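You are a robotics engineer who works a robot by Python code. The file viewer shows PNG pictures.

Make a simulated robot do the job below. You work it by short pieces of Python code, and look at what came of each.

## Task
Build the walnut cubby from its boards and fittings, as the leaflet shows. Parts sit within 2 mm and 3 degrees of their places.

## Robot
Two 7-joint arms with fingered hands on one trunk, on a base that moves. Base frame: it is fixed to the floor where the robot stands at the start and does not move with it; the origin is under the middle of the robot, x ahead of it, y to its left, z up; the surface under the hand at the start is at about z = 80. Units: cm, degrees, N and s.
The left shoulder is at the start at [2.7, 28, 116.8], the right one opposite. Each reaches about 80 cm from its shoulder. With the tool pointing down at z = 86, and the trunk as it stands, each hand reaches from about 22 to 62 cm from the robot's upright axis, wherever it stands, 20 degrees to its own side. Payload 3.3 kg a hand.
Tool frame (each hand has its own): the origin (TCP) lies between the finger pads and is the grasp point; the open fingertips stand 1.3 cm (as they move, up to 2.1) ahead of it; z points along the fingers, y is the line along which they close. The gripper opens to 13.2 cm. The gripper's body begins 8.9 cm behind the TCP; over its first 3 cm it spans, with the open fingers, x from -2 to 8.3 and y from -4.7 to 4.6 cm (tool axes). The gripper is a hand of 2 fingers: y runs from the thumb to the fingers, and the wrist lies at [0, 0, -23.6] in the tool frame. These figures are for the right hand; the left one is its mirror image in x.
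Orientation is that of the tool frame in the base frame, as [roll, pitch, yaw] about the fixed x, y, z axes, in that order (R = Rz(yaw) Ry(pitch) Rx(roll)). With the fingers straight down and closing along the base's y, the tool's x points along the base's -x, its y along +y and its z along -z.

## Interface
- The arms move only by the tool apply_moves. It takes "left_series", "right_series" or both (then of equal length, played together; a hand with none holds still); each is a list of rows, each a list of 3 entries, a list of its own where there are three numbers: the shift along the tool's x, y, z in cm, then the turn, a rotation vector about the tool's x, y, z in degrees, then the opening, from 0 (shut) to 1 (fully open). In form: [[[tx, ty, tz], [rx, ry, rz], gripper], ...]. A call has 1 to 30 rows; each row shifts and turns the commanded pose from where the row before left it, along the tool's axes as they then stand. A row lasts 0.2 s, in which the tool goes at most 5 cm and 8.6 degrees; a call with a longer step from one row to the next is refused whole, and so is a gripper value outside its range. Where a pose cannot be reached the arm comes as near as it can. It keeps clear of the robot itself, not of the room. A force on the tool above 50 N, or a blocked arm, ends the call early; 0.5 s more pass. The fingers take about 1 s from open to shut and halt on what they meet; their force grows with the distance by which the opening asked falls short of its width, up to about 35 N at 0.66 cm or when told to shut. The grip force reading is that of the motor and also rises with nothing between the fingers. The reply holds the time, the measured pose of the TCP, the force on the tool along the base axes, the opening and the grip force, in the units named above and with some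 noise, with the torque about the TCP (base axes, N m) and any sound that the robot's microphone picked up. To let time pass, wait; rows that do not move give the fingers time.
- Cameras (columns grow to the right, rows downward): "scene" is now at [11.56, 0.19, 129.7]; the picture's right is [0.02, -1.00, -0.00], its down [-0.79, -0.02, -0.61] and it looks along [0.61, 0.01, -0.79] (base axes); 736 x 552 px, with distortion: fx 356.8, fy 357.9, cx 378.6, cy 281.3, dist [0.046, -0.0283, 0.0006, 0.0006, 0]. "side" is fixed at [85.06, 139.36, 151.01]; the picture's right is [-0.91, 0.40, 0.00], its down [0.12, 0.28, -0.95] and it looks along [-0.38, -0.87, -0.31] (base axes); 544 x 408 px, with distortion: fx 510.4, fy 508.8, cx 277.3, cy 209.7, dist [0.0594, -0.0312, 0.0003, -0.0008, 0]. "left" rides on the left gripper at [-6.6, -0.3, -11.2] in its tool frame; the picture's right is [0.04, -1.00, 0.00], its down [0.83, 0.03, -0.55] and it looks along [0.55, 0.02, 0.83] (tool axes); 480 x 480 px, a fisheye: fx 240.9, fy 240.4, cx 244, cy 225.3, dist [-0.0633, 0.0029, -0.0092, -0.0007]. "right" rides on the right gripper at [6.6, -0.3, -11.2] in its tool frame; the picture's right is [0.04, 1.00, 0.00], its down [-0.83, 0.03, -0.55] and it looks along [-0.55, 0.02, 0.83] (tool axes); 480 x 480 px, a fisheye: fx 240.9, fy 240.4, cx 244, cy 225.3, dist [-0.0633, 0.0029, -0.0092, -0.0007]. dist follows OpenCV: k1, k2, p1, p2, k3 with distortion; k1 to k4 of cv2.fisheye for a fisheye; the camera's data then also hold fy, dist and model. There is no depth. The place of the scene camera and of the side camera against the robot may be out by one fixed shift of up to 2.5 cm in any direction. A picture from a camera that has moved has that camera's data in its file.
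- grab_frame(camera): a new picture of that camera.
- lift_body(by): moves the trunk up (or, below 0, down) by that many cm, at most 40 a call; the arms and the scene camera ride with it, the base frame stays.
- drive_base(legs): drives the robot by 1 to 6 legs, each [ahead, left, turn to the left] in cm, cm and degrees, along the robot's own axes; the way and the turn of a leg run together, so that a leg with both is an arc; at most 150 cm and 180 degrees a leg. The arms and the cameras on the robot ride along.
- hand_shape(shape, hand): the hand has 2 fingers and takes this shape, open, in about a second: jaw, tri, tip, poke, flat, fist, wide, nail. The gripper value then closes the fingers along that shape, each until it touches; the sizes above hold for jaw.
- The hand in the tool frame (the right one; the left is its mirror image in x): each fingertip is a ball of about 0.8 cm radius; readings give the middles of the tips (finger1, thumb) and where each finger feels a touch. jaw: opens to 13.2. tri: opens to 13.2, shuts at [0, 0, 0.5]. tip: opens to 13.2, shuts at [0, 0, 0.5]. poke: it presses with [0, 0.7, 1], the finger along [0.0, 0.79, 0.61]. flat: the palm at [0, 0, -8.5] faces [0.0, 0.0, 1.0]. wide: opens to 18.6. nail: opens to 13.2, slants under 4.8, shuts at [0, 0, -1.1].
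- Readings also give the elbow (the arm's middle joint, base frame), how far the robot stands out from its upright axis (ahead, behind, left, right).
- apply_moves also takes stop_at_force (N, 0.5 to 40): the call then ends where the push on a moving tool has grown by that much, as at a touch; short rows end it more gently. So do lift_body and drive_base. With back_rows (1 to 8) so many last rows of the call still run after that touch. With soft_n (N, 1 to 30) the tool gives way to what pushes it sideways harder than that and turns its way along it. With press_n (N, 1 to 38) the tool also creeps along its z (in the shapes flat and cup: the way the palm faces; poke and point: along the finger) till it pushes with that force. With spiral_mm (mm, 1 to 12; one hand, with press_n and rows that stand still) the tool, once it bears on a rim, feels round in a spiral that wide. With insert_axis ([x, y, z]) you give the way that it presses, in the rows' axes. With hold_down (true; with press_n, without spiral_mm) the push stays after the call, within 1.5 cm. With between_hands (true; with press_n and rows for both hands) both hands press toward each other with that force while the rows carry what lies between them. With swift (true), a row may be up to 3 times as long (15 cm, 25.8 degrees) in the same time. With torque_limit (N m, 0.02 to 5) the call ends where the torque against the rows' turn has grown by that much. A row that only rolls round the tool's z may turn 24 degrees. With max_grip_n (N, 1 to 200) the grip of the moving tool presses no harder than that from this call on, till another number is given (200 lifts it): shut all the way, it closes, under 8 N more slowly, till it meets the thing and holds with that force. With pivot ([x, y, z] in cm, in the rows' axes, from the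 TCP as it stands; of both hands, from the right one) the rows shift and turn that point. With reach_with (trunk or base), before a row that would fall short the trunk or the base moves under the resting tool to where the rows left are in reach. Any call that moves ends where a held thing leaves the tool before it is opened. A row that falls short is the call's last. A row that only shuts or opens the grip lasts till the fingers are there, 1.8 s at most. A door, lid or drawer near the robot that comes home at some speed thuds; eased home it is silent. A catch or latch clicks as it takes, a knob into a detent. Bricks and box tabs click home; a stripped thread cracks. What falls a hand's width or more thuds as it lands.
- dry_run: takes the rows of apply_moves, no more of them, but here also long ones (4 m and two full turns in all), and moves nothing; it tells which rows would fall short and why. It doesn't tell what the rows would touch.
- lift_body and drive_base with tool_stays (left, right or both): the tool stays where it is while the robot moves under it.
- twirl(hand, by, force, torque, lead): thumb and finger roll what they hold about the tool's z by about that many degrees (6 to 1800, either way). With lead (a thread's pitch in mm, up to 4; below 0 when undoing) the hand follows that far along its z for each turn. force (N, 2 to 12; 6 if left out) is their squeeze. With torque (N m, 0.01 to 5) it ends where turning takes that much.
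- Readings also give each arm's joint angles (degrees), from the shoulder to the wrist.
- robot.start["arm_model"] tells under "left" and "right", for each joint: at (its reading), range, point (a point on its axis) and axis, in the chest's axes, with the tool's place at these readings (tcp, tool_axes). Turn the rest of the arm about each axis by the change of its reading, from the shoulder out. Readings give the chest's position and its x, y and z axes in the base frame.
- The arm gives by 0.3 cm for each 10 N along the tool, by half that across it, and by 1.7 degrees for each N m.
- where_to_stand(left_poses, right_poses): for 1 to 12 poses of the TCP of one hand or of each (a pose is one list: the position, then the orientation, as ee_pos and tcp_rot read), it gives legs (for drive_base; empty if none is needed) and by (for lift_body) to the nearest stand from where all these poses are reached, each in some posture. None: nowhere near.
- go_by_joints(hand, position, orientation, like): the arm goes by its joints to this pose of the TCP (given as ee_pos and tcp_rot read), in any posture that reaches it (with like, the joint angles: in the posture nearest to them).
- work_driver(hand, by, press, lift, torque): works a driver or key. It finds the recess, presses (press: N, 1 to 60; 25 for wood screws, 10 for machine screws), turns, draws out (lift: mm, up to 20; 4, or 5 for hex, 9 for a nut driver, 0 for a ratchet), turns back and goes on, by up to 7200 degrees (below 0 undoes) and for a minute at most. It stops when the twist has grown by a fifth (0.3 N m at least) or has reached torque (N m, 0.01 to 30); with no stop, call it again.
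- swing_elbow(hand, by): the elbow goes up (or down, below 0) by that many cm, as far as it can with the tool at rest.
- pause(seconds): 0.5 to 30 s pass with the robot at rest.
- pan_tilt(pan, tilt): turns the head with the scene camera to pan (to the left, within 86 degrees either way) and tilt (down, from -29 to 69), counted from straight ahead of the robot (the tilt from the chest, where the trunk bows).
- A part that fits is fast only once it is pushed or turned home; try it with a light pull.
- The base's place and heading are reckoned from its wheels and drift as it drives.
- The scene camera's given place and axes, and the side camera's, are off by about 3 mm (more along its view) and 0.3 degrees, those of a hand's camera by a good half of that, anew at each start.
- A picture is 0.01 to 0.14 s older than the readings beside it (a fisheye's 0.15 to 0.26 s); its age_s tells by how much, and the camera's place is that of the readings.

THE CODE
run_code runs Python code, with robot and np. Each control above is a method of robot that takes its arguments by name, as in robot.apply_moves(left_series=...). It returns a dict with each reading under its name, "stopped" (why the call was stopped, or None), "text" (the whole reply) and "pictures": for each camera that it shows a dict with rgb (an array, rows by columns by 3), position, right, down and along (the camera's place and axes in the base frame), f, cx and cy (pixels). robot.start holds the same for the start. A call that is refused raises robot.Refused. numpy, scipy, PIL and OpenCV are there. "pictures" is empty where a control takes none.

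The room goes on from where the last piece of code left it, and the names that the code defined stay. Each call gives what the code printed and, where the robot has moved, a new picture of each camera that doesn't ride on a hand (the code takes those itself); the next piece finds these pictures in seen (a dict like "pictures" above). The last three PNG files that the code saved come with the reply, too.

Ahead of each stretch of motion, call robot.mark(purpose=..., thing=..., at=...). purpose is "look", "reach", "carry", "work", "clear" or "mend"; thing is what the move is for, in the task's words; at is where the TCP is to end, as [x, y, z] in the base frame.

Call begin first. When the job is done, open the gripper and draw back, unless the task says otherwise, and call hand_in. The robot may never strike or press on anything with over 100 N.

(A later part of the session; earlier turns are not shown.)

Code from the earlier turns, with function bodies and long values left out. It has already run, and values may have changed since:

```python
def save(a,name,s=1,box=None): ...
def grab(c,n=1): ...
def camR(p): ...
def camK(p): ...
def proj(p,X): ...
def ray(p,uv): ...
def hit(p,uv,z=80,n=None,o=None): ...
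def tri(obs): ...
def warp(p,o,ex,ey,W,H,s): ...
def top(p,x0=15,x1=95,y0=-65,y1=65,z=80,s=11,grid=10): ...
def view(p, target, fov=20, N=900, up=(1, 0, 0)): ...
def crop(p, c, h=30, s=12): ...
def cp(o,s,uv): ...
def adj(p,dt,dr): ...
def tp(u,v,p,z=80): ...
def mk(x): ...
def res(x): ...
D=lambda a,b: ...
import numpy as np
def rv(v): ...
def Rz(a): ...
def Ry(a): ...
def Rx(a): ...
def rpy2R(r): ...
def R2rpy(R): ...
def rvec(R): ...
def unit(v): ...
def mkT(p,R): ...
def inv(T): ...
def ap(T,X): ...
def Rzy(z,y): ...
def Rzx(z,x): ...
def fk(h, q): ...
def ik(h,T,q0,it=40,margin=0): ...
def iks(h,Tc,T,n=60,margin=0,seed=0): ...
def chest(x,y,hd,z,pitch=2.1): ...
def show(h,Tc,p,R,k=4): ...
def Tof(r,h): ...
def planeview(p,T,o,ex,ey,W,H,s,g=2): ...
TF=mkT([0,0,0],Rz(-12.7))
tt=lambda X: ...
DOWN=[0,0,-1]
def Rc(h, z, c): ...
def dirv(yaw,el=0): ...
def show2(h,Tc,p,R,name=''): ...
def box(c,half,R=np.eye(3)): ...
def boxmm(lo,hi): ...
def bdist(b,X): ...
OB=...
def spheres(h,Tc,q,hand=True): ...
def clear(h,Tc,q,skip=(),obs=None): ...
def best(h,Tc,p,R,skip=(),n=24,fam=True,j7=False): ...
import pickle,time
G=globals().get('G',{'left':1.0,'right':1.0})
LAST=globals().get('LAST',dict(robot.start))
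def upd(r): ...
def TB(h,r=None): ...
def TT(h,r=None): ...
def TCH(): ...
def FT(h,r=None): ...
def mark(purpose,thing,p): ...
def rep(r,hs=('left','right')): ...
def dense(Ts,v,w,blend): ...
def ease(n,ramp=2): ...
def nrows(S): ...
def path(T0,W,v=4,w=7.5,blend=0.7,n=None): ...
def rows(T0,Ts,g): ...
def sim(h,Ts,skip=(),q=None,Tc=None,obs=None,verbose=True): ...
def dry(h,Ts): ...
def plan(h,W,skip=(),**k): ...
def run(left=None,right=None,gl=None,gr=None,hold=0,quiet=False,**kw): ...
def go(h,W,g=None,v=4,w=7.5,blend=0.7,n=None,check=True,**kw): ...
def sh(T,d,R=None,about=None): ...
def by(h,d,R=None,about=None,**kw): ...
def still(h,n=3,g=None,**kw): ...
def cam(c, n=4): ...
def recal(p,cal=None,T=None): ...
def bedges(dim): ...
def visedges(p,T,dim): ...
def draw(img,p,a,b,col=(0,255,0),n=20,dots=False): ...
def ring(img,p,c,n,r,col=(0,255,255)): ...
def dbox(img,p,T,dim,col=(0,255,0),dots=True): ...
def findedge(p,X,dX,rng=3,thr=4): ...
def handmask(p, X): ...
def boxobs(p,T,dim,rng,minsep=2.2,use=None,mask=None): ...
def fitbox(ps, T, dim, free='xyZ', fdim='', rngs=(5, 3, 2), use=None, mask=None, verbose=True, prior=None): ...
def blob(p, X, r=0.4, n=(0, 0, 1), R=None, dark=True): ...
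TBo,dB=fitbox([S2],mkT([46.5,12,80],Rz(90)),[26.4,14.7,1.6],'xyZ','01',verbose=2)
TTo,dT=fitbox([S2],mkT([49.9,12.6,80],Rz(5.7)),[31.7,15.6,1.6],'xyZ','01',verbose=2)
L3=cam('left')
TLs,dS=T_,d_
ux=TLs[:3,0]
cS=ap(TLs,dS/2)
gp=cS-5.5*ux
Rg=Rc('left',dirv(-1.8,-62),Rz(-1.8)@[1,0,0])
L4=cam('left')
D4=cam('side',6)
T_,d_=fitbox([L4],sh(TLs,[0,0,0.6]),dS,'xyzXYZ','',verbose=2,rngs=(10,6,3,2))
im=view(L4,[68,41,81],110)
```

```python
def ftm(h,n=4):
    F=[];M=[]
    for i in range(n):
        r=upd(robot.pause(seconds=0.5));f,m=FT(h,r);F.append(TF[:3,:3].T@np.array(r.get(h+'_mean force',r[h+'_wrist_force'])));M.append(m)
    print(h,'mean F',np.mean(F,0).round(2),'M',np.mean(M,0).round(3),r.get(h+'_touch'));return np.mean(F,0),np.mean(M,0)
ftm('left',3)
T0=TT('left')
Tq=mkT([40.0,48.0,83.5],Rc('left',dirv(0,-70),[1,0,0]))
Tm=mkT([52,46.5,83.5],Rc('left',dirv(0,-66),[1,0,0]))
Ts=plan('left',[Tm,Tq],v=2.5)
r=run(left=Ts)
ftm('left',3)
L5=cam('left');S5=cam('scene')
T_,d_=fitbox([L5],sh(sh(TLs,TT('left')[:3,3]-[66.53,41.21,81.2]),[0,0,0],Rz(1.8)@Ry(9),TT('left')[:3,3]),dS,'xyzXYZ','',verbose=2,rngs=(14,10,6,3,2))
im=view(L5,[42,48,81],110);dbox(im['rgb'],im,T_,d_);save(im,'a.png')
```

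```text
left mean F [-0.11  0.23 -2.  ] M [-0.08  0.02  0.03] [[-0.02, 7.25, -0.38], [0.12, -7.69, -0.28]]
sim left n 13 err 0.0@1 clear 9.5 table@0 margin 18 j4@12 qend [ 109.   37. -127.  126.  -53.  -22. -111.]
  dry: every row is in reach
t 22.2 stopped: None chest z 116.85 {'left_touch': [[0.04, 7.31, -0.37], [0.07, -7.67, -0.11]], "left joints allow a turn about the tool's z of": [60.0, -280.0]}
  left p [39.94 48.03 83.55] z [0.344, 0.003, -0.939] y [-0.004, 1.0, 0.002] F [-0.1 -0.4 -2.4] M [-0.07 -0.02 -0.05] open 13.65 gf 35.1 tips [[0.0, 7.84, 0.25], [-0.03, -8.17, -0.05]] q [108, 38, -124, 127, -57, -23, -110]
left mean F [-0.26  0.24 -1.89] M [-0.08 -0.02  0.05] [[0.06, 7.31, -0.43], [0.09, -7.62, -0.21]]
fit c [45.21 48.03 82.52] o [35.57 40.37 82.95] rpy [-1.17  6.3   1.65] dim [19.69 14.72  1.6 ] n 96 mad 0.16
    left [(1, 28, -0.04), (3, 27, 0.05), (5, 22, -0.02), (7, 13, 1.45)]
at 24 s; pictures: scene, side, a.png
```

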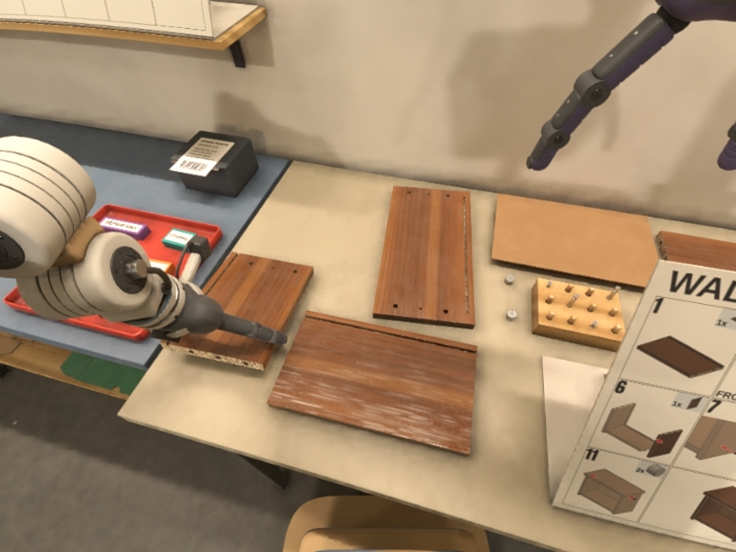

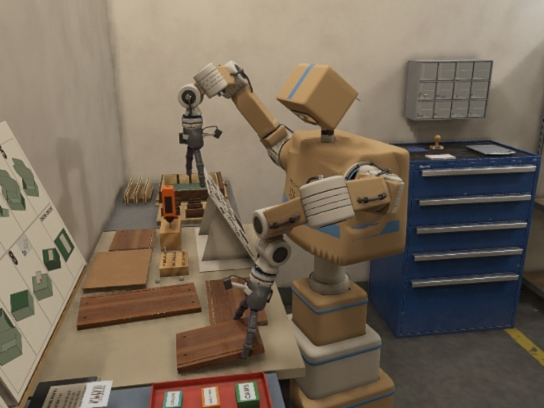

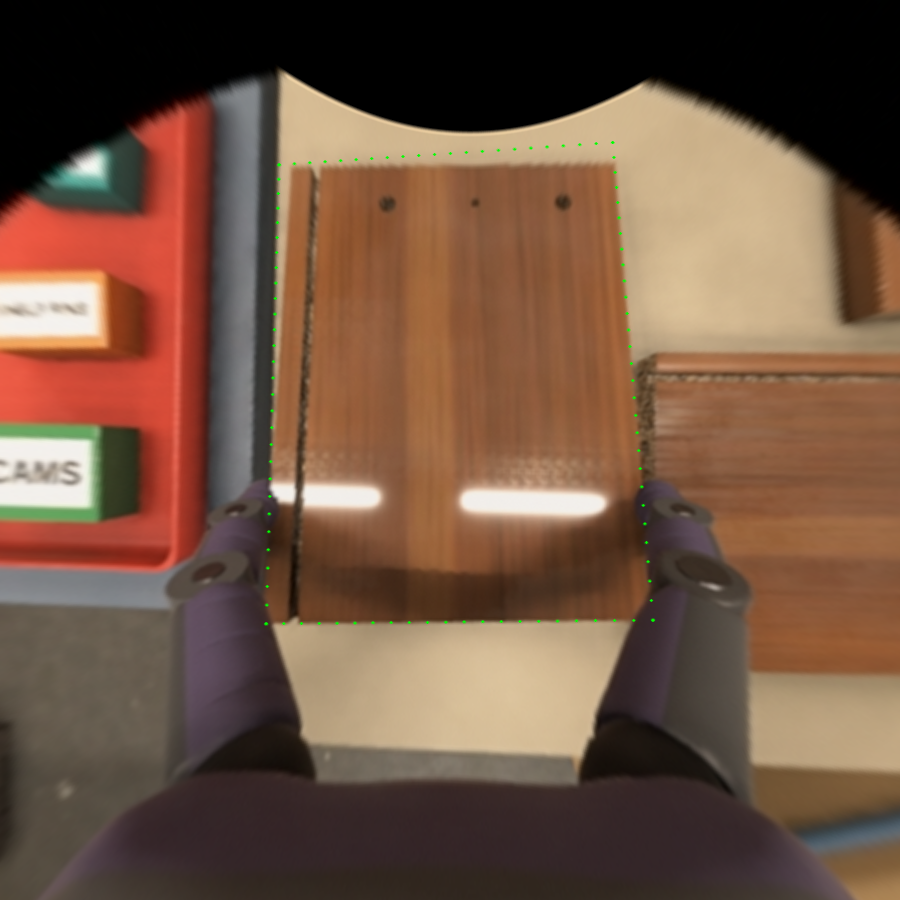

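```python
bk=dirv(-45);upv=dirv(45);Wp=np.array([38,31,0.]);W2=np.array([37,22,0.]);W3=np.array([44,33,0.]);Z=np.array([0,0,1.])
cR=dirv(-135)
poses=[('dow','right',[53,1,85],Rc('right',DOWN,[0,1,0]),('block',)),('dowfar','right',[59,-7,85],Rc('right',DOWN,[0,1,0]),('block',)),('dow3','right',[53,-7,85],Rc('right',DOWN,[0,1,0]),('block',)),
('ins','right',W2-4*bk+111*Z,Rc('right',DOWN,bk),()),('press','right',Wp-4*bk+110*Z,Rc('right',DOWN,bk),()),
('screw','right',W3+129*Z,Rc('right',DOWN,bk),()),('screw2','right',Wp+131*Z,Rc('right',DOWN,bk),()),('drv','right',[56.5,-23,99],Rc('right',DOWN,[0,1,0]),('drv',)),
('pickB','right',[39.2,33,81],Rc('right',dirv(90,-60),[0,1,0]),()),
('holdup','left',W2-1.3*bk+97.8*Z,Rc('left',bk,-Z),()),('holddn','left',Wp-1.3*bk+90.4*Z,Rc('left',bk,Z),()),('holdL','left',W3-1.3*bk+97.8*Z,Rc('left',bk,-Z),()),('E1','left',Wp+7*upv-1.3*bk+110*Z,Rc('left',bk,upv),())]
out=[];t0=time.time()
for xb in (0,4,8):
  for yb in (16,21,26):
    for hd in (12.7,25):
      for zc in (126,135):
        Tc=chest(xb,yb,hd,zc);sc=[best(h,Tc,p,R,sk,n=12)[0] for nm,h,p,R,sk in poses]
        out.append((np.sort(sc)[:3].mean().round(1),xb,yb,hd,zc,np.round(sc)))
print([p[0] for p in poses])
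for o in sorted(out,key=lambda o:-o[0])[:14]: print(*o)
```

```text
['dow', 'dowfar', 'dow3', 'ins', 'press', 'screw', 'screw2', 'drv', 'pickB', 'holdup', 'holddn', 'holdL', 'E1']
10.8 4 21 25 135 [15. 24. 13. 14. 15.  9. 16. 13. 15. 11. 26. 36. 43.]
9.6 4 26 25 135 [15. 25. 13. 13. 19. 15. 15. 12. 15.  4. 22. 35. 40.]
8.0 0 21 25 135 [15. 23. 13. 24. 16.  2. 14.  9. 26. 19. 26. 36. 53.]
7.8 0 26 25 135 [15. 24. 13. 19. 21. 13. 17.  5. 26.  6. 18. 31. 48.]
6.8 4 26 12.7 135 [15. 15. 13. 12. 11.  4. 12. 14. 21.  5. 25. 36. 31.]
4.7 8 21 25 135 [15. 25. 13. -1. 10. 12. 12.  9.  8.  6. 26. 36. 36.]
3.4 4 16 25 135 [15. 24. 13. 15.  5.  0.  5. 13. 17. 23. 26. 36. 47.]
3.1 0 21 25 126 [15. 24. 13. 26. 16.  0.  0. 20. 11.  9. 26. 36. 40.]
2.6 0 16 25 135 [15. 22. 13. 21.  5. -1.  4. 11. 27. 30. 26. 36. 56.]
2.4 8 16 25 135 [15. 26. 13.  2.  3.  2.  7.  8. 11. 16. 26. 36. 40.]
2.4 8 26 25 135 [15. 27. 13. -0.  6. 20. 12. 13. 11.  2. 23. 30. 31.]
2.2 8 16 25 126 [15. 22. 13.  8.  3.  0.  6.  5. 18.  3. 26. 36. 26.]
1.8 4 21 25 126 [15. 22. 13. 18. 15.  2.  6. 12. 17. -2. 26. 36. 31.]
1.7 8 26 12.7 135 [15. 23. 13. -2.  3.  8. 12. 11. 16.  4. 25. 30. 24.]
at 24 s; pictures: none, as the robot has not moved
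```

```python
mark("reach","bottom board",[39.2,34.4,81])
r=upd(robot.drive_base(legs=[[-2.4,7.1,12.2]],tool_stays='left'));rep(r);print(r['robot x, y, heading'],tt([*r['robot x, y, heading'][:2],0]))
S6=cam('scene',6);R6=cam('right',4);L6=cam('left',4)
for p in (S6,R6):
    fitbox([p],TBo,dB,'xyZ','',verbose=2);fitbox([p],TTo,dT,'xyZ','',verbose=2)
```

```text
t 26.2 stopped: None chest z 116.75 {'left_touch': [[0.02, 7.35, -0.32], [0.14, -7.65, -0.09]]}
  left p [39.87 48.05 83.55] z [0.347, 0.007, -0.938] y [-0.007, 1.0, 0.005] F [ 0.1  0.2 -2.1] M [-0.1  -0.01 -0.05] open 13.66 gf 34.9 tips [[0.0, 7.84, 0.25], [-0.03, -8.17, -0.05]] q [102, 10, -115, 100, -56, -12, -116]
  right p [ 44.1   21.14 113.14] z [-0.002, -0.001, -1.0] y [-0.424, 0.906, -0.0] F [-0.2  0.1 -0.5] M [-0.01  0.02 -0.01] open 13.17 gf 0.1 tips [[-0.01, 7.39, 0.53], [-0.06, -7.46, 0.47]] q [148, 13, -116, 89, -84, 54, 66]
[7.84, 20.93, 12.2] [ 3.05 22.14  0.  ]
fit c [39.13 25.41 80.8 ] o [46.43 12.18 80.  ] rpy [ 0.    0.   89.58] dim [26.37 14.8   1.6 ] n 149 mad 0.20
    scene [(1, 39, 0.24), (2, 39, -0.19), (3, 24, 0.06), (5, 22, -0.26), (7, 22, 0.33)]
fit c [64.93 22.19 80.8 ] o [49.94 12.76 80.  ] rpy [0.   0.   5.74] dim [31.72 15.76  1.6 ] n 163 mad 0.23
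    scene [(1, 47, 0.12), (2, 47, -0.24), (4, 23, -0.4), (5, 23, 0.19), (7, 20, 0.25)]
fit c [38.54 24.84 80.8 ] o [45.92 11.65 80.  ] rpy [ 0.    0.   89.89] dim [26.37 14.8   1.6 ] n 117 mad 0.30
    right [(1, 32, 0.78), (3, 39, 0.01), (5, 21, 0.39), (7, 22, -0.44)]
fit c [64.48 21.54 80.8 ] o [49.49 12.1  80.  ] rpy [0.   0.   5.79] dim [31.72 15.76  1.6 ] n 143 mad 0.11
    right [(1, 47, -0.0), (3, 47, 0.01), (4, 23, -0.1), (7, 23, 0.78)]
at 26 s; pictures: scene, side
```

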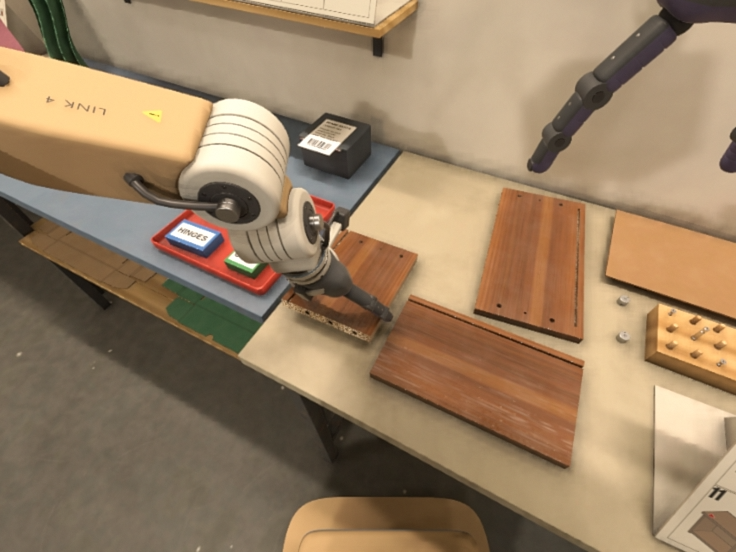

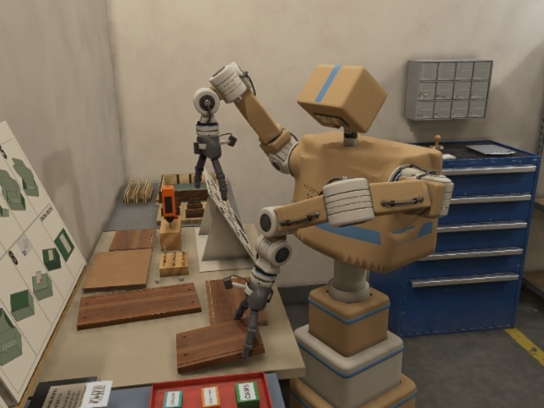

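```python
lib=r'''
def selfd(Tc,S):
    Sc=ap(inv(Tc),S);dz=np.maximum(np.maximum(Sc[...,2]-6,-27-Sc[...,2]),0)
    dr=((np.abs(Sc[...,0]/16)**3+np.abs(Sc[...,1]/20)**3)**(1/3)-1)*17
    d=np.where(dz>0,np.hypot(np.maximum(dr,0),dz),dr)
    d=np.minimum(d,np.where(Sc[...,2]<0,np.hypot(Sc[...,0],Sc[...,1])-11,99))
    return np.minimum(d,np.linalg.norm(Sc-[3,0,17],axis=-1)-12)
def clear(h,Tc,q,skip=(),obs=None):
    S,rad=spheres(h,Tc,q);obs=obs or OB;ks=[k for k in obs if k not in skip]
    d=np.stack([(bdist(obs[k],S)-rad).min(1) for k in ks]+[(selfd(Tc,S[:,5:])-rad[5:]).min(1)],1);ks=ks+['self']
    return d.min(1),[ks[i] for i in d.argmin(1)]
def bpts(T,dim,step=2.5):
    g=np.meshgrid(*[np.linspace(0,d,max(2,int(d/step)+1)) for d in dim]);return ap(T,np.stack([a.ravel() for a in g],1))
def heldclear(Ts,Xtool,skip=(),Tc=None,other=None,obs=None):
    Tc=TCH() if Tc is None else Tc;X=np.stack([ap(T,Xtool) for T in Ts]);obs=obs or OB
    d={k:bdist(obs[k],X).min(1) for k in obs if k not in skip};d['self']=selfd(Tc,X).min(1)
    for h,Q in (other or {}).items():
        S,rad=spheres(h,Tc,Q);S=np.broadcast_to(S,(len(X),)+S.shape[1:]);d[h]=(np.linalg.norm(X[:,:,None]-S[:,None],axis=-1)-rad).min((1,2))
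    print('held',{k:(round(float(v.min()),1),int(v.argmin())) for k,v in d.items() if v.min()<6})
def armarm(Ql,Qr,Tc=None):
    Tc=TCH() if Tc is None else Tc;A,ra=spheres('left',Tc,Ql);B,rb=spheres('right',Tc,Qr)
    d=(np.linalg.norm(A[:,:,None]-B[:,None],axis=-1)-ra[:,None]-rb).min((1,2));print('arm-arm %.1f@%d'%(d.min(),d.argmin()))
def qnow(h): return np.array(LAST[h+'_joint angles'],float)
def lifted(dz): T=TCH();T[2,3]+=dz;return T
'''
open('lib5.py','w').write(lib);exec(lib)
OB['tray']=boxmm([36,59,80],[61,85,84.5])
gB=np.array([39.0,34.2,81.1])
RgB=Rc('right',dirv(90,-68),[0,-1,0])
for dz in (0,7,12):
    Tc=lifted(dz);print('dz',dz)
    T0=sh(TT('right'),[0,0,dz])
    A=path(T0,[mkT(gB+[0,-4,12],RgB),mkT(gB+[0,-1.5,4],RgB),mkT(gB,RgB)])
    Q,E,c=sim('right',A,Tc=Tc,skip=('table',))
    B=path(A[-1],[mkT([39,33,90],Rc('right',dirv(90,-52),-Z)),mkT([41,28,101],Rc('right',dirv(80,-28),-Z)),mkT([46,23,108],Rc('right',dirv(60,-20),-Z)),mkT([52,19,109],Rc('right',dirv(45,-20),-Z))])
    Q2,E,c=sim('right',B,Tc=Tc,q=Q[-1]);print(Q2[::4].round())
    ql=sim('left',[TT('left')]*3,Tc=Tc)[0][-1];armarm(ql,np.r_[Q,Q2],Tc)
    gS=Wp+13.3*upv+1.03*bk+83*Z
    Cw=[]
    for a in np.arange(45,226,45):
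        c=np.array([44,43,83.2])+(gS-5.5*upv-[44,43,83.2])*max(0,(a-135)/90)
        Cw.append(mkT(c+5.5*dirv(180+a),Rc('left',DOWN,dirv(a))))
    Cp=path(TT('left'),Cw);Q3,E,c=sim('left',Cp,Tc=Tc,q=ql);print(Q3[::6].round())
    pin=np.array([52,19,109-4.8])-2.36*bk
    Dp=path(Cp[-1],[sh(Cp[-1],[-3,3,10]),mkT(pin-12*bk,Rc('left',bk,-Z)),mkT(pin,Rc('left',bk,-Z))]);Q4,E,c=sim('left',Dp,Tc=Tc,q=Q3[-1]);armarm(np.r_[Q3,Q4],Q2[-1],Tc)
```

```text
dz 0
sim right n 14 err 0.0@1 clear 7.8 leaf@13 margin 2 j5@0 qend [ 100.   12. -121.  106.  -40.  -10.   25.]
sim right n 12 err 3.4@9 clear 3.8 leaf@6 margin 1 j3@6 qend [ 152.   65. -146.  143.  -22.  -32.   36.]
[[ 102.   15. -120.  110.  -39.  -11.   25.]
 [ 108.   49. -116.  138.  -24.  -23.   15.]
 [ 143.   65. -146.  143.   -7.  -21.   18.]]
sim left n 3 err 0.0@0 clear 10.4 tray@0 margin 28 j5@2 qend [ 102.   10. -116.   98.  -56.  -12. -117.]
arm-arm 10.4@13
sim left n 32 err 9.8@24 clear 9.5 self@12 margin 1 j2@9 qend [ 100.  -22. -133.   45.  -61.   44.   96.]
[[ 102.    8. -115.   97.  -58.  -10. -114.]
 [  97.  -16. -110.   58.  -74.   14.  -86.]
 [ 103.  -22. -129.   56.  -59.   36.  -34.]
 [ 104.  -22. -140.   53.  -51.   47.   14.]
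 [ 105.  -22. -145.   54.  -41.   51.   66.]
 [ 106.  -22. -144.   55.  -41.   49.  110.]]
sim left n 24 err 7.1@0 clear 6.1 self@14 margin 1 j2@0 qend [  97.   -6. -132.   89.   40.  -24.    7.]
arm-arm 12.3@55
dz 7
sim right n 14 err 0.0@1 clear 9.7 leaf@13 margin 3 j5@0 qend [  90.   10. -125.   97.  -34.  -14.   18.]
sim right n 12 err 2.5@9 clear 4.0 leaf@5 margin 1 j4@7 qend [  85.   77. -103.  143.   -2.  -43.   -2.]
[[  91.   13. -124.  102.  -32.  -16.   17.]
 [  95.   47. -123.  132.   -9.  -28.   -2.]
 [  75.   74.  -97.  143.   -1.  -31.  -12.]]
sim left n 3 err 0.0@0 clear 10.4 tray@0 margin 26 j3@0 qend [  93.    8. -121.   91.  -49.  -17. -123.]
arm-arm 10.4@13
sim left n 32 err 12.2@18 clear 9.7 self@7 margin 1 j2@7 qend [  93.  -22. -146.   46.  -33.   34.  110.]
[[  92.    6. -120.   90.  -51.  -16. -120.]
 [  86.  -19. -112.   47.  -70.    8.  -93.]
 [  82.  -22. -110.   33.  -79.   12.  -59.]
 [  93.  -22. -144.   49.  -51.   43.   12.]
 [  93.  -22. -146.   44.  -32.   34.   62.]
 [  93.  -22. -146.   46.  -33.   34.  107.]]
sim left n 24 err 3.4@0 clear 6.4 self@14 margin 1 j2@0 qend [  85.   -8. -136.   78.   45.  -20.    2.]
arm-arm 11.5@55
dz 12
sim right n 14 err 0.0@0 clear 10.1 self@5 margin 3 j5@0 qend [  83.    8. -128.   89.  -29.  -14.   12.]
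sim right n 12 err 0.7@9 clear 3.8 leaf@5 margin 1 j4@8 qend [ 12.  64. -35. 143.  -0. -48. -29.]
[[  84.   11. -127.   94.  -27.  -16.   11.]
 [  88.   45. -128.  126.    2.  -27.  -13.]
 [  62.   70. -101.  143.   19.  -37.  -32.]]
sim left n 3 err 0.0@0 clear 10.4 tray@0 margin 23 j3@0 qend [  86.    6. -124.   84.  -43.  -19. -128.]
arm-arm 10.4@13
sim left n 32 err 13.4@15 clear 9.1 self@6 margin 1 j2@6 qend [  85.  -22. -146.   40.  -33.   29.  105.]
[[  85.    4. -123.   82.  -45.  -18. -125.]
 [  77.  -22. -114.   35.  -67.    5. -100.]
 [  82.  -22. -134.   44.  -60.   27.  -42.]
 [  86.  -22. -146.   42.  -32.   29.   15.]
 [  84.  -22. -146.   39.  -32.   29.   58.]
 [  85.  -22. -146.   40.  -33.   29.  102.]]
sim left n 24 err 4.0@0 clear 6.6 self@14 margin 1 j2@0 qend [  75.   -9. -138.   68.   47.  -14.   -0.]
arm-arm 11.1@55
at 26 s; pictures: none, as the robot has not moved
```

```python
Tc=TCH()
A=path(TT('right'),[mkT(gB+[0,-4,12],RgB),mkT(gB+[0,-1.5,4],RgB),mkT(gB,RgB)])
Q,E,c=sim('right',A,skip=('table',))
WB=[mkT([39.5,34,90],Rc('right',dirv(90,-55),-Z)),mkT([42,33,101],Rc('right',dirv(85,-38),-Z)),mkT([46,32,108],Rc('right',dirv(74,-33),-Z)),mkT([50.7,31,111],Rc('right',dirv(65,-33),-Z))]
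B=path(A[-1],WB);Q2,E,c=sim('right',B,q=Q[-1]);print(Q2[::3].round())
armarm(qnow('left'),np.r_[Q,Q2])
for hd in (4,8):
    Tc=chest(3.05,22.14,hd,116.8);print(hd)
    print(clear('right',Tc,Q2[-1]))
    ql=sim('left',[TT('left')]*3,Tc=Tc)[0][-1]
    Wp=np.array([36,29.5,0]);gS=Wp+13.3*upv+1.03*bk+83*Z
    Cw=[]
    for a in np.arange(45,226,45):
        c=np.array([42,43.5,83.2])+(gS-5.5*upv-[42,43.5,83.2])*max(0,(a-135)/90)
        Cw.append(mkT(c+5.5*dirv(180+a),Rc('left',DOWN,dirv(a))))
    Cp=path(TT('left'),Cw);Q3,E,c=sim('left',Cp,Tc=Tc,q=ql);print(Q3[::6].round());armarm(Q3,Q2[-1],Tc)
    H=np.array([52,22,109.]);pin=H-4.8*Z-2.36*bk
    Q5,E,c=sim('right',[mkT(H,Rc('right',dirv(45,-33),-Z))]*3,Tc=Tc,q=Q2[-1])
    Dp=path(Cp[-1],[sh(Cp[-1],[-3,3,10]),mkT(pin-12*bk,Rc('left',bk,-Z)),mkT(pin,Rc('left',bk,-Z))]);Q4,E,c=sim('left',Dp,Tc=Tc,q=Q3[-1]);armarm(Q4,Q5[-1],Tc);print(Q4[::5].round())
```

```text
sim right n 14 err 0.0@1 clear 7.8 leaf@13 margin 2 j5@0 qend [ 100.   12. -121.  106.  -40.  -10.   25.]
sim right n 10 err 0.0@2 clear 8.2 leaf@0 margin 12 j4@6 qend [ 129.   46. -108.  127.  -40.  -13.   43.]
[[ 102.   14. -120.  109.  -39.  -10.   25.]
 [ 111.   33. -114.  125.  -33.  -13.   24.]
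 [ 120.   46. -109.  132.  -32.  -14.   31.]
 [ 129.   46. -108.  127.  -40.  -13.   43.]]
arm-arm 10.3@13
4
(array([4.44]), ['leaf'])
sim left n 3 err 0.0@0 clear 10.4 tray@0 margin 19 j4@0 qend [ 105.   32. -120.  125.  -64.  -24.  -95.]
sim left n 32 err 0.0@1 clear 10.8 tray@0 margin 1 j5@31 qend [ 91.   7. -97.  68. -83.   2. 102.]
[[ 105.   31. -119.  124.  -64.  -22.  -91.]
 [ 101.   16. -111.  104.  -70.    3.  -53.]
 [  98.   11. -107.   88.  -74.    6.  -18.]
 [  95.    9. -103.   74.  -78.    6.   14.]
 [  91.    6.  -98.   62.  -83.    3.   51.]
 [  91.    6.  -97.   67.  -83.    2.   99.]]
arm-arm 21.4@12
sim right n 3 err 0.0@0 clear 8.1 leaf@2 margin 26 j4@0 qend [ 124.   29. -108.  118.  -38.  -19.   48.]
sim left n 24 err 2.0@14 clear 2.6 self@11 margin 1 j3@11 qend [ 40.  27. -57. 117.  -3. -28. -43.]
arm-arm 12.0@23
[[ 94.   8. -98.  72. -83.   4. 105.]
 [111.  20. -97. 110. -81.   2. 120.]
 [113.  22. -98. 140. -81. -31. 127.]
 [ 76.  51. -96. 143.  -1. -58.   7.]
 [ 31.  43. -54. 134.   1. -28. -42.]]
8
(array([5.18]), ['leaf'])
sim left n 3 err 0.0@0 clear 10.4 tray@2 margin 22 j5@0 qend [ 104.   28. -119.  120.  -62.  -22.  -99.]
sim left n 32 err 0.0@24 clear 10.8 tray@0 margin 1 j5@23 qend [ 91.  -1. -98.  57. -83.   3.  95.]
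[[ 104.   26. -118.  119.  -63.  -20.  -95.]
 [ 100.   11. -110.   98.  -71.    4.  -58.]
 [  96.    5. -105.   81.  -76.    7.  -24.]
 [  93.    2. -102.   64.  -80.    7.    7.]
 [  91.   -3.  -98.   50.  -83.    5.   43.]
 [  91.   -1.  -98.   57.  -83.    3.   92.]]
arm-arm 18.6@12
sim right n 3 err 0.0@0 clear 8.1 leaf@2 margin 22 j4@0 qend [ 126.   34. -108.  122.  -41.  -21.   51.]
sim left n 24 err 0.3@15 clear 3.3 self@12 margin 1 j4@13 qend [ 67.  29. -92. 113.  19. -27. -29.]
arm-arm 12.0@23
[[  94.    1.  -99.   62.  -83.    6.   98.]
 [ 110.   15.  -97.  104.  -80.    2.  115.]
 [ 111.   21.  -97.  134.  -77.  -31.  118.]
 [  87.   45. -106.  143.    1.  -60.   13.]
 [  63.   45.  -94.  130.   23.  -26.  -35.]]
at 26 s; pictures: none, as the robot has not moved
```

```python
mark("reach","bottom board",gB)
r=upd(robot.hand_shape(shape='wide',hand='right'));G['right']=1.0
r=go('right',[mkT(gB+[0,-4,13],RgB),mkT(gB+[0,-1.5,4.5],RgB)],g=0.87)
R7=cam('right');S7=cam('scene')
T_,d_=fitbox([R7],TBo,dB,'xyZ','01',verbose=2)
im=view(R7,[39,27,81],120);dbox(im['rgb'],im,T_,d_);save(im,'a.png')
```

```text
t 30.6 stopped: None chest z 116.71 {'left_touch': [[0.02, 7.25, -0.35], [0.15, -7.76, -0.12]], "right joints allow a turn about the tool's z of": [150.0, -210.0]}
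  right p [38.97 32.6  85.61] z [0.002, 0.373, -0.928] y [-1.0, 0.001, -0.002] F [ 0.6 -0.1 -0.5] M [-0.   -0.03  0.01] open 15.93 gf 0.0 tips [[0.02, 8.93, -0.4], [0.06, -9.05, -0.41]] q [109, 16, -119, 115, -43, -7, 31]
fit c [38.83 27.34 80.8 ] o [46.3  16.19 80.  ] rpy [ 0.    0.   89.81] dim [22.25 15.02  1.6 ] n 75 mad 0.15
    right [(1, 24, 0.03), (3, 24, -0.1), (7, 22, -0.01)]
at 31 s; pictures: scene, side, a.png
```

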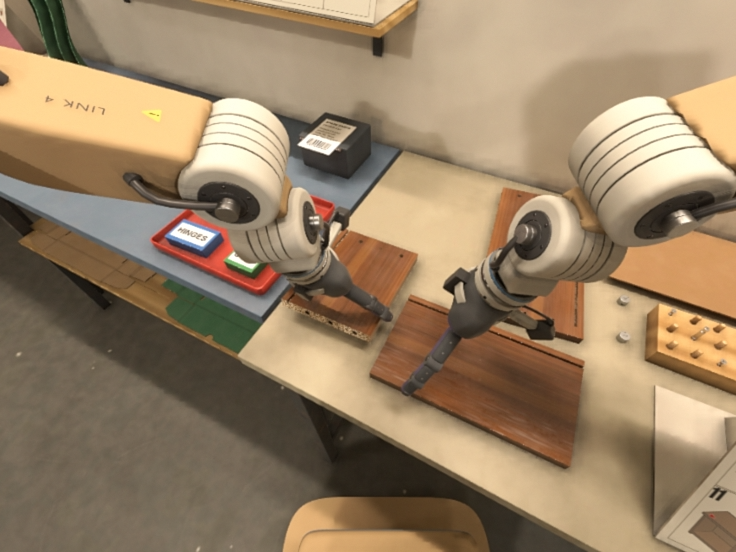

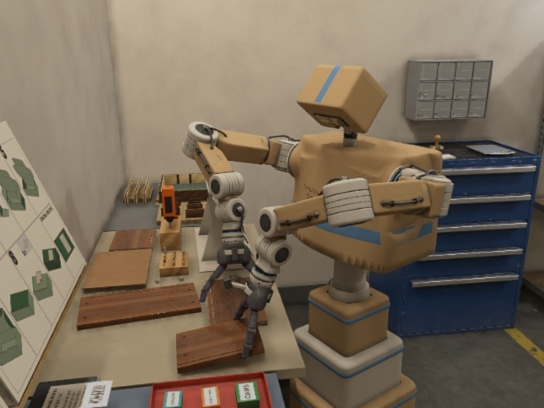

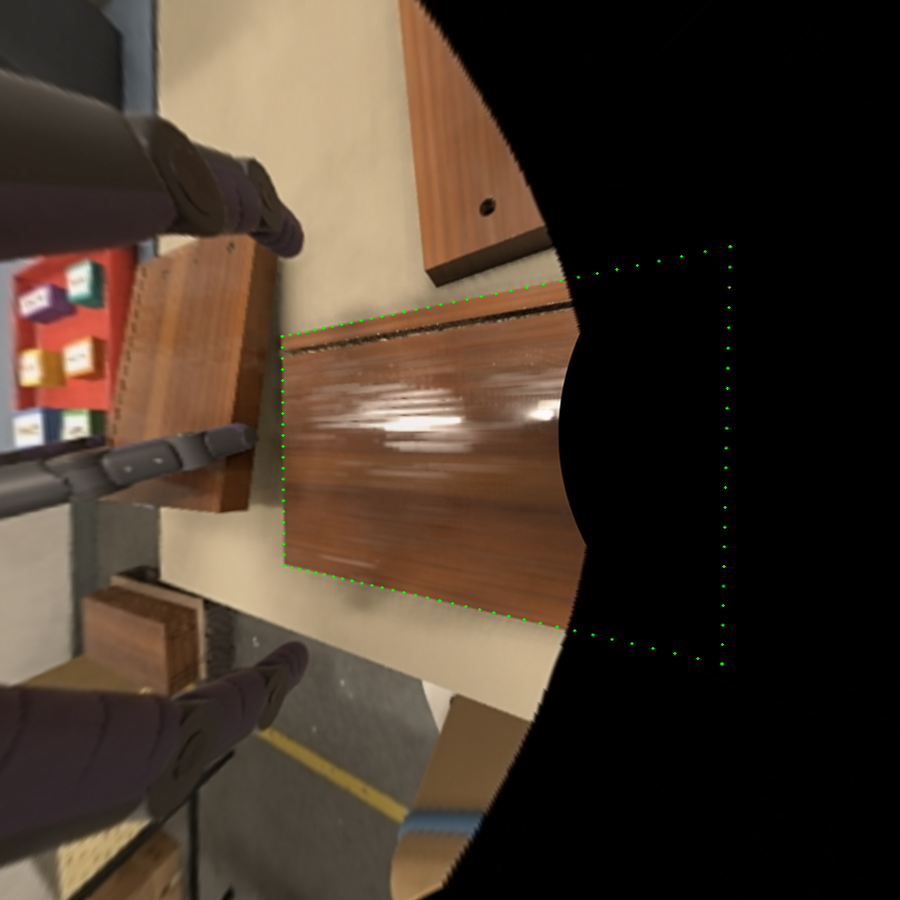

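```python
gB=np.array([38.9,34.2,80.9])
r=go('right',mkT(gB,RgB),g=0.89,v=1.5,check=False,stop_at_force=4)
if not r['stopped']:
    r=still('right',1,g=0,quiet=True);r=still('right',3)
```

```text
t 33.0 stopped: None chest z 116.71 {'left_touch': [[0.01, 7.43, -0.42], [0.09, -7.6, -0.14]], "right joints allow a turn about the tool's z of": [160.0, -210.0]}
  right p [38.78 34.37 80.99] z [0.002, 0.373, -0.928] y [-1.0, 0.001, -0.002] F [-0.6 -0.2 -0.5] M [-0.01  0.05  0.01] open 16.54 gf 0.0 tips [[-0.04, 9.09, -0.57], [0.03, -9.16, -0.62]] q [101, 11, -121, 108, -40, -10, 27]
t 35.2 stopped: None chest z 116.71 {'left_mean force': [-0.1, -0.23, -2.09], 'left_touch': [[-0.04, 7.39, -0.46], [0.08, -7.57, -0.06]], 'right_mean force': [-2.29, -1.19, 5.05], 'right_touch': [[0.0, 7.3, -0.28], [0.07, -7.66, -0.31]], "right joints allow a turn about the tool's z of": [160.0, -210.0]}
  right p [38.9  34.33 81.06] z [0.011, 0.376, -0.926] y [-1.0, 0.006, -0.01] F [-1.5 -2.   5. ] M [-0.   -0.26 -0.1 ] open 14.11 gf 34.9 tips [[0.0, 7.85, 0.14], [-0.05, -8.19, -0.07]] q [101, 11, -121, 108, -40, -11, 27]
at 35 s; pictures: scene, side
```

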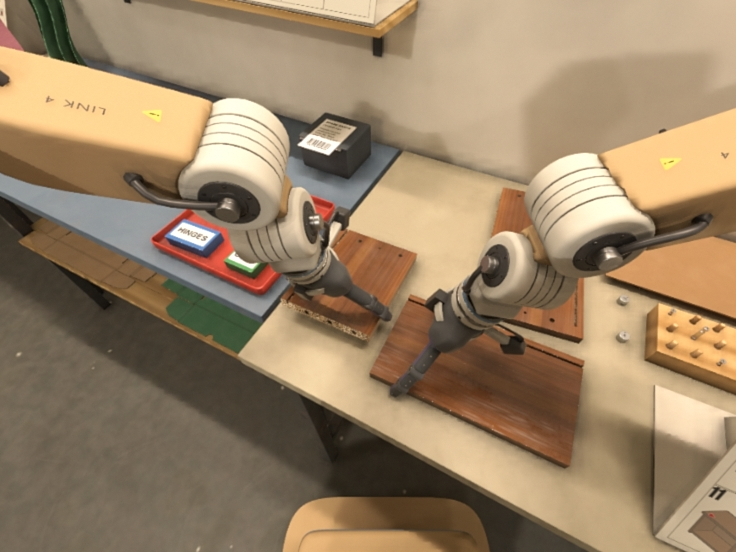

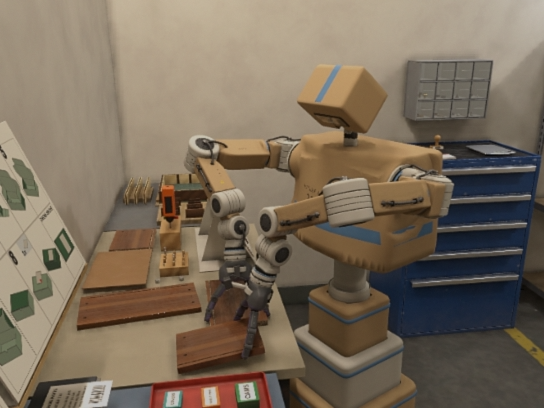

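```python
mark("carry","bottom board",[50.7,31,111])
WB=[mkT([39.0,34.8,90],Rc('right',dirv(90,-56),-Z)),mkT([39.0,35,99.3],Rc('right',dirv(90,-42),-Z)),mkT([39.0,29,101.8],Rc('right',dirv(90,-36),-Z)),mkT([39.0,25.0,102.3],Rc('right',dirv(90,-33),-Z))]
Ts=plan('right',WB,v=2,blend=0.6)
r=run(right=Ts,hold=3)
R8=cam('right');S8=cam('scene');D8=cam('side')
save(R8,'a.png',1.6)
```

```text
sim right n 16 err 0.3@15 clear 4.8 leaf@15 margin 1 j3@14 qend [ 140.   59. -146.  143.   -8.   -4.    8.]
  dry: every row is in reach
t 38.8 stopped: stopped in row 16 (right hand): the held thing left the tool; the commanded pose is now the measured one chest z 117.02 {"right joints allow a turn about the tool's z of": [150.0, -180.0], 'stopped in row 16 (right hand)': 'the held thing left the tool; the commanded pose is now the measured one'}
  right p [ 39.24  26.96 102.2 ] z [-0.013, 0.826, -0.563] y [-1.0, -0.006, 0.014] F [ 0.2 -0.8 -0.6] M [ 0.01 -0.03  0.02] open 1.58 gf 35.2 tips [[-0.08, -0.69, -1.02], [0.03, -1.5, 0.32]] q [115, 62, -110, 142, -28, -7, 14]
at 39 s; pictures: scene, side, a.png
```

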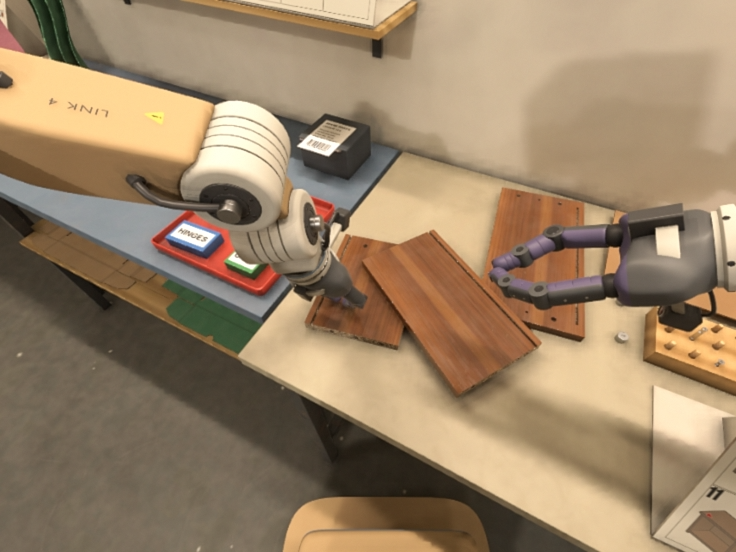

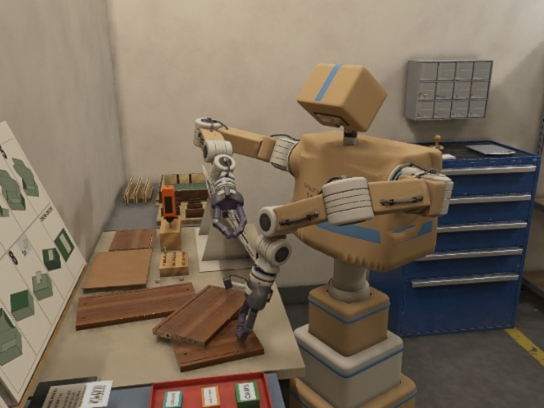

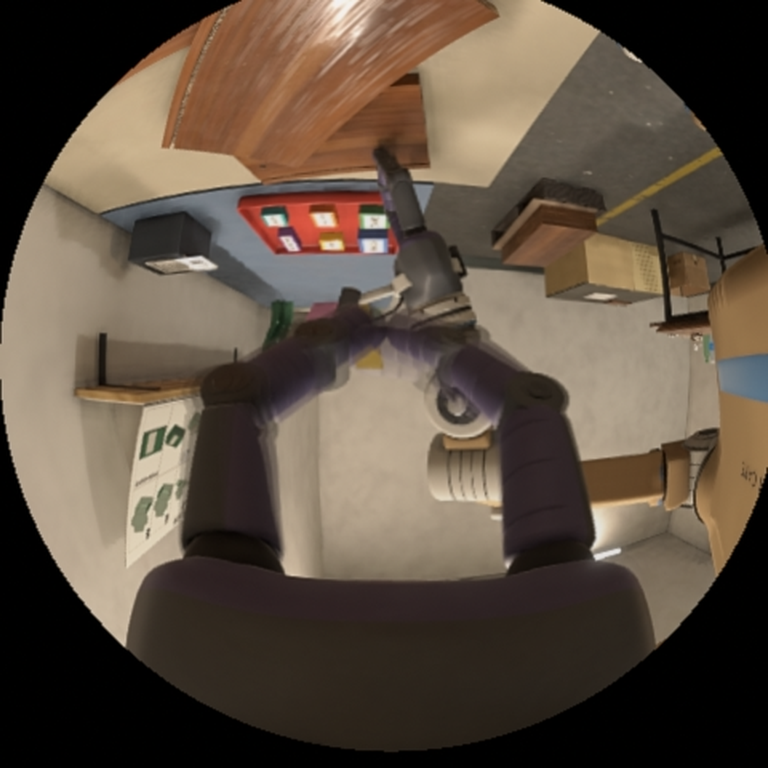

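```python
S9=cam('scene',6);L9=cam('left',4);R9=cam('right',4);D9=cam('side',6)
print({k:LAST[k] for k in LAST if k.startswith('left_')})
save(top(S9,x0=20,x1=90,y0=-10,y1=70,z=81.6,s=14),'a.png');save(L9,'b.png',1.8);save(view(D9,[45,35,84],22,up=(0,0,1)),'c.png')
```

```text
{'left_ee_pos': [49.57, 38.04, 83.49], 'left_tcp_rot': [179.6, 20.2, 167.5], 'left_wrist_force': [-0.1, -0.5, 0.5], 'left_ft_torque': [0.02, -0.02, 0.0], 'left_opening': 1.59, 'left_grip_force': 35.3, 'left_shape': 'wide', 'left_fingertips': [[0.0, -0.51, -0.72], [0.0, -2.12, 0.51]], 'left_joint angles': [102.2, 9.7, -115.6, 99.5, -56.3, -12.4, -116.4], 'left_elbow': [32.36, 57.12, 120.8], 'left_touch': [[-0.04, 7.39, -0.46], [0.08, -7.57, -0.06]], 'left_mean force': [-0.1, -0.23, -2.09]}
at 39 s; pictures: a.png, b.png, c.png
```

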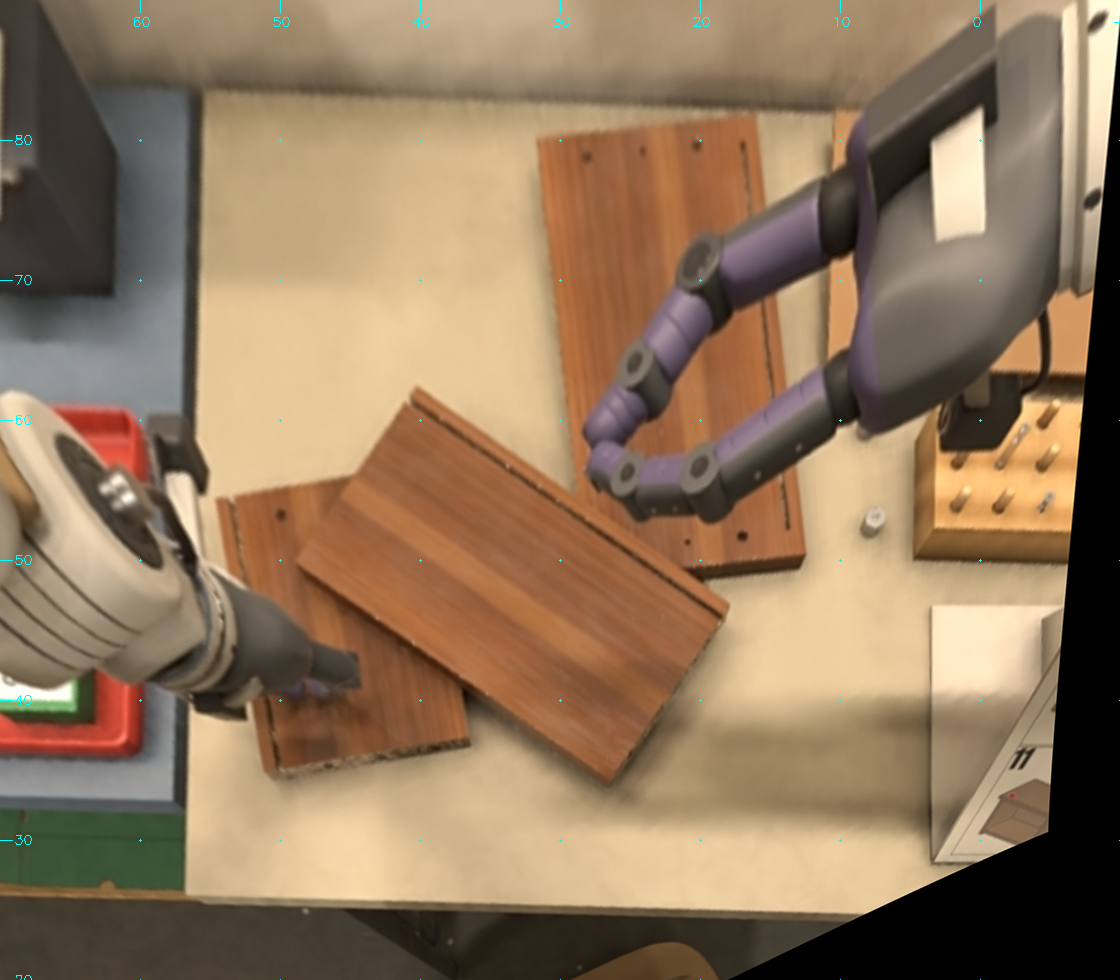

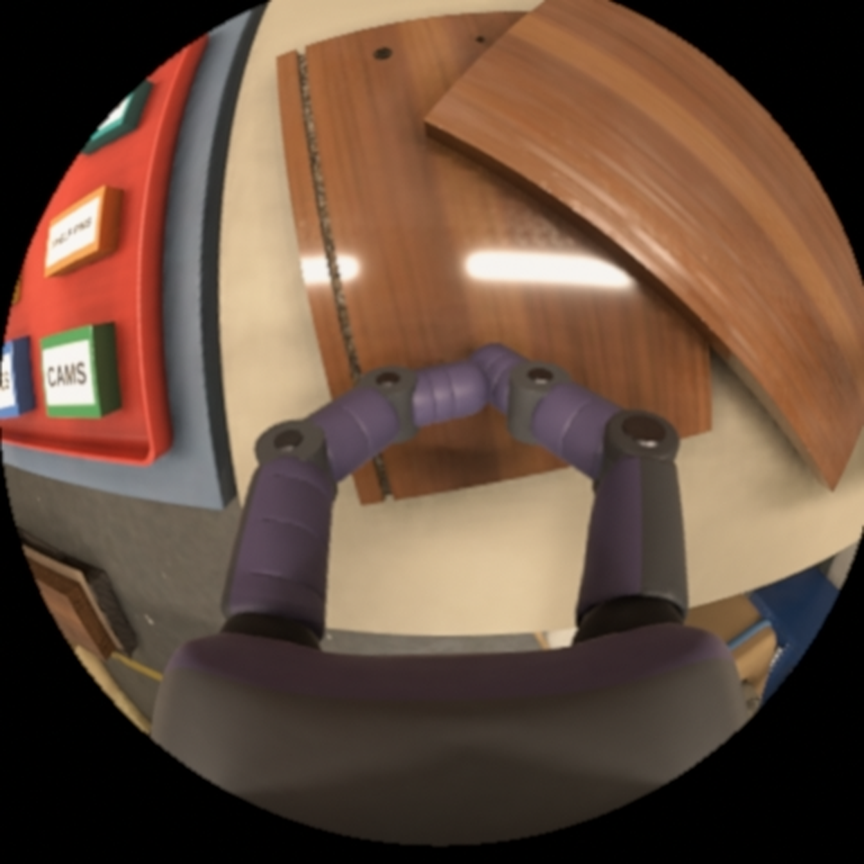

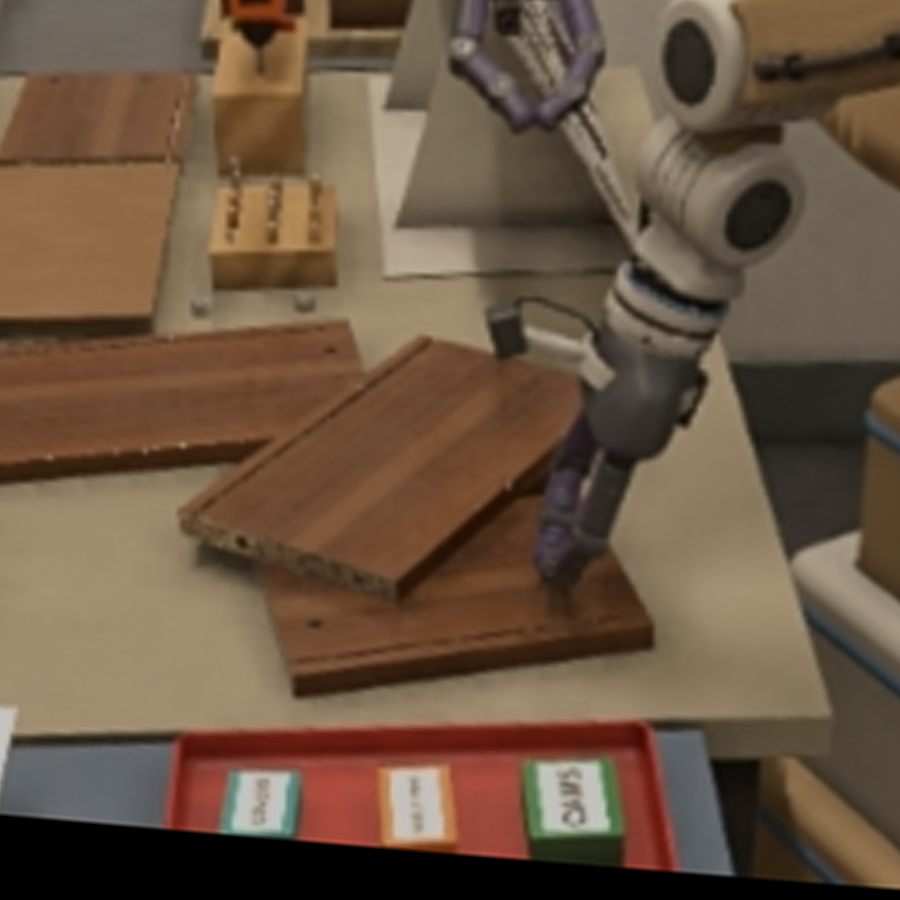

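```python
S9=cam('scene',6)
def cT(c,yaw,dim,z0): return mkT(np.array([c[0],c[1],z0])-Rz(yaw)@[dim[0]/2,dim[1]/2,0],Rz(yaw))
dB=np.array([26.5,14.9,1.6])
TBo,_=fitbox([S9],cT([47.3,32.8],54.5,dB,81.6),dB,'xyZ','01',verbose=2,rngs=(8,5,3,2))
TLs,_=fitbox([S9],cT([45.8,45.3],10,dS,80),dS,'xyZ','',verbose=2,rngs=(6,3,2))
TTo,_=fitbox([S9],TTo,dT,'xyZ','',verbose=2)
im=view(S9,[47,36,82],50);dbox(im['rgb'],im,TBo,dB);dbox(im['rgb'],im,TLs,dS,(0,255,255));save(im,'a.png')
ims=[planeview(p,p[k],[s*0.9,12,-10],[0,-1,0],[0,0,1],24,13,30,g=1) for p,k,s in ((L3,'TL',-1),(L4,'TL',-1),(L6,'TL',-1),(R7,'TR',1))]
save(np.vstack([np.hstack(ims[:2]),np.hstack(ims[2:])]),'b.png')
```

```text
fit c [47.37 32.88 82.4 ] o [45.59 17.81 81.6 ] rpy [ 0.    0.   55.38] dim [26.83 14.19  1.6 ] n 122 mad 0.06
    scene [(1, 39, -0.01), (2, 40, -0.0), (4, 18, 0.01), (7, 20, 0.01)]
fit c [45.87 45.66 80.8 ] o [37.46 36.7  80.  ] rpy [ 0.    0.   10.04] dim [19.69 14.72  1.6 ] n 98 mad 0.32
    scene [(0, 10, -0.38), (3, 24, 0.15), (4, 22, 0.09), (5, 21, 0.14), (7, 18, -0.37)]
fit c [65.31 22.06 80.8 ] o [50.47 12.4  80.  ] rpy [0.   0.   6.62] dim [31.72 15.76  1.6 ] n 138 mad 0.21
    scene [(1, 32, 0.11), (2, 40, -0.14), (4, 20, -0.42), (5, 22, 0.1), (7, 21, 0.02)]
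at 39 s; pictures: a.png, b.png
```

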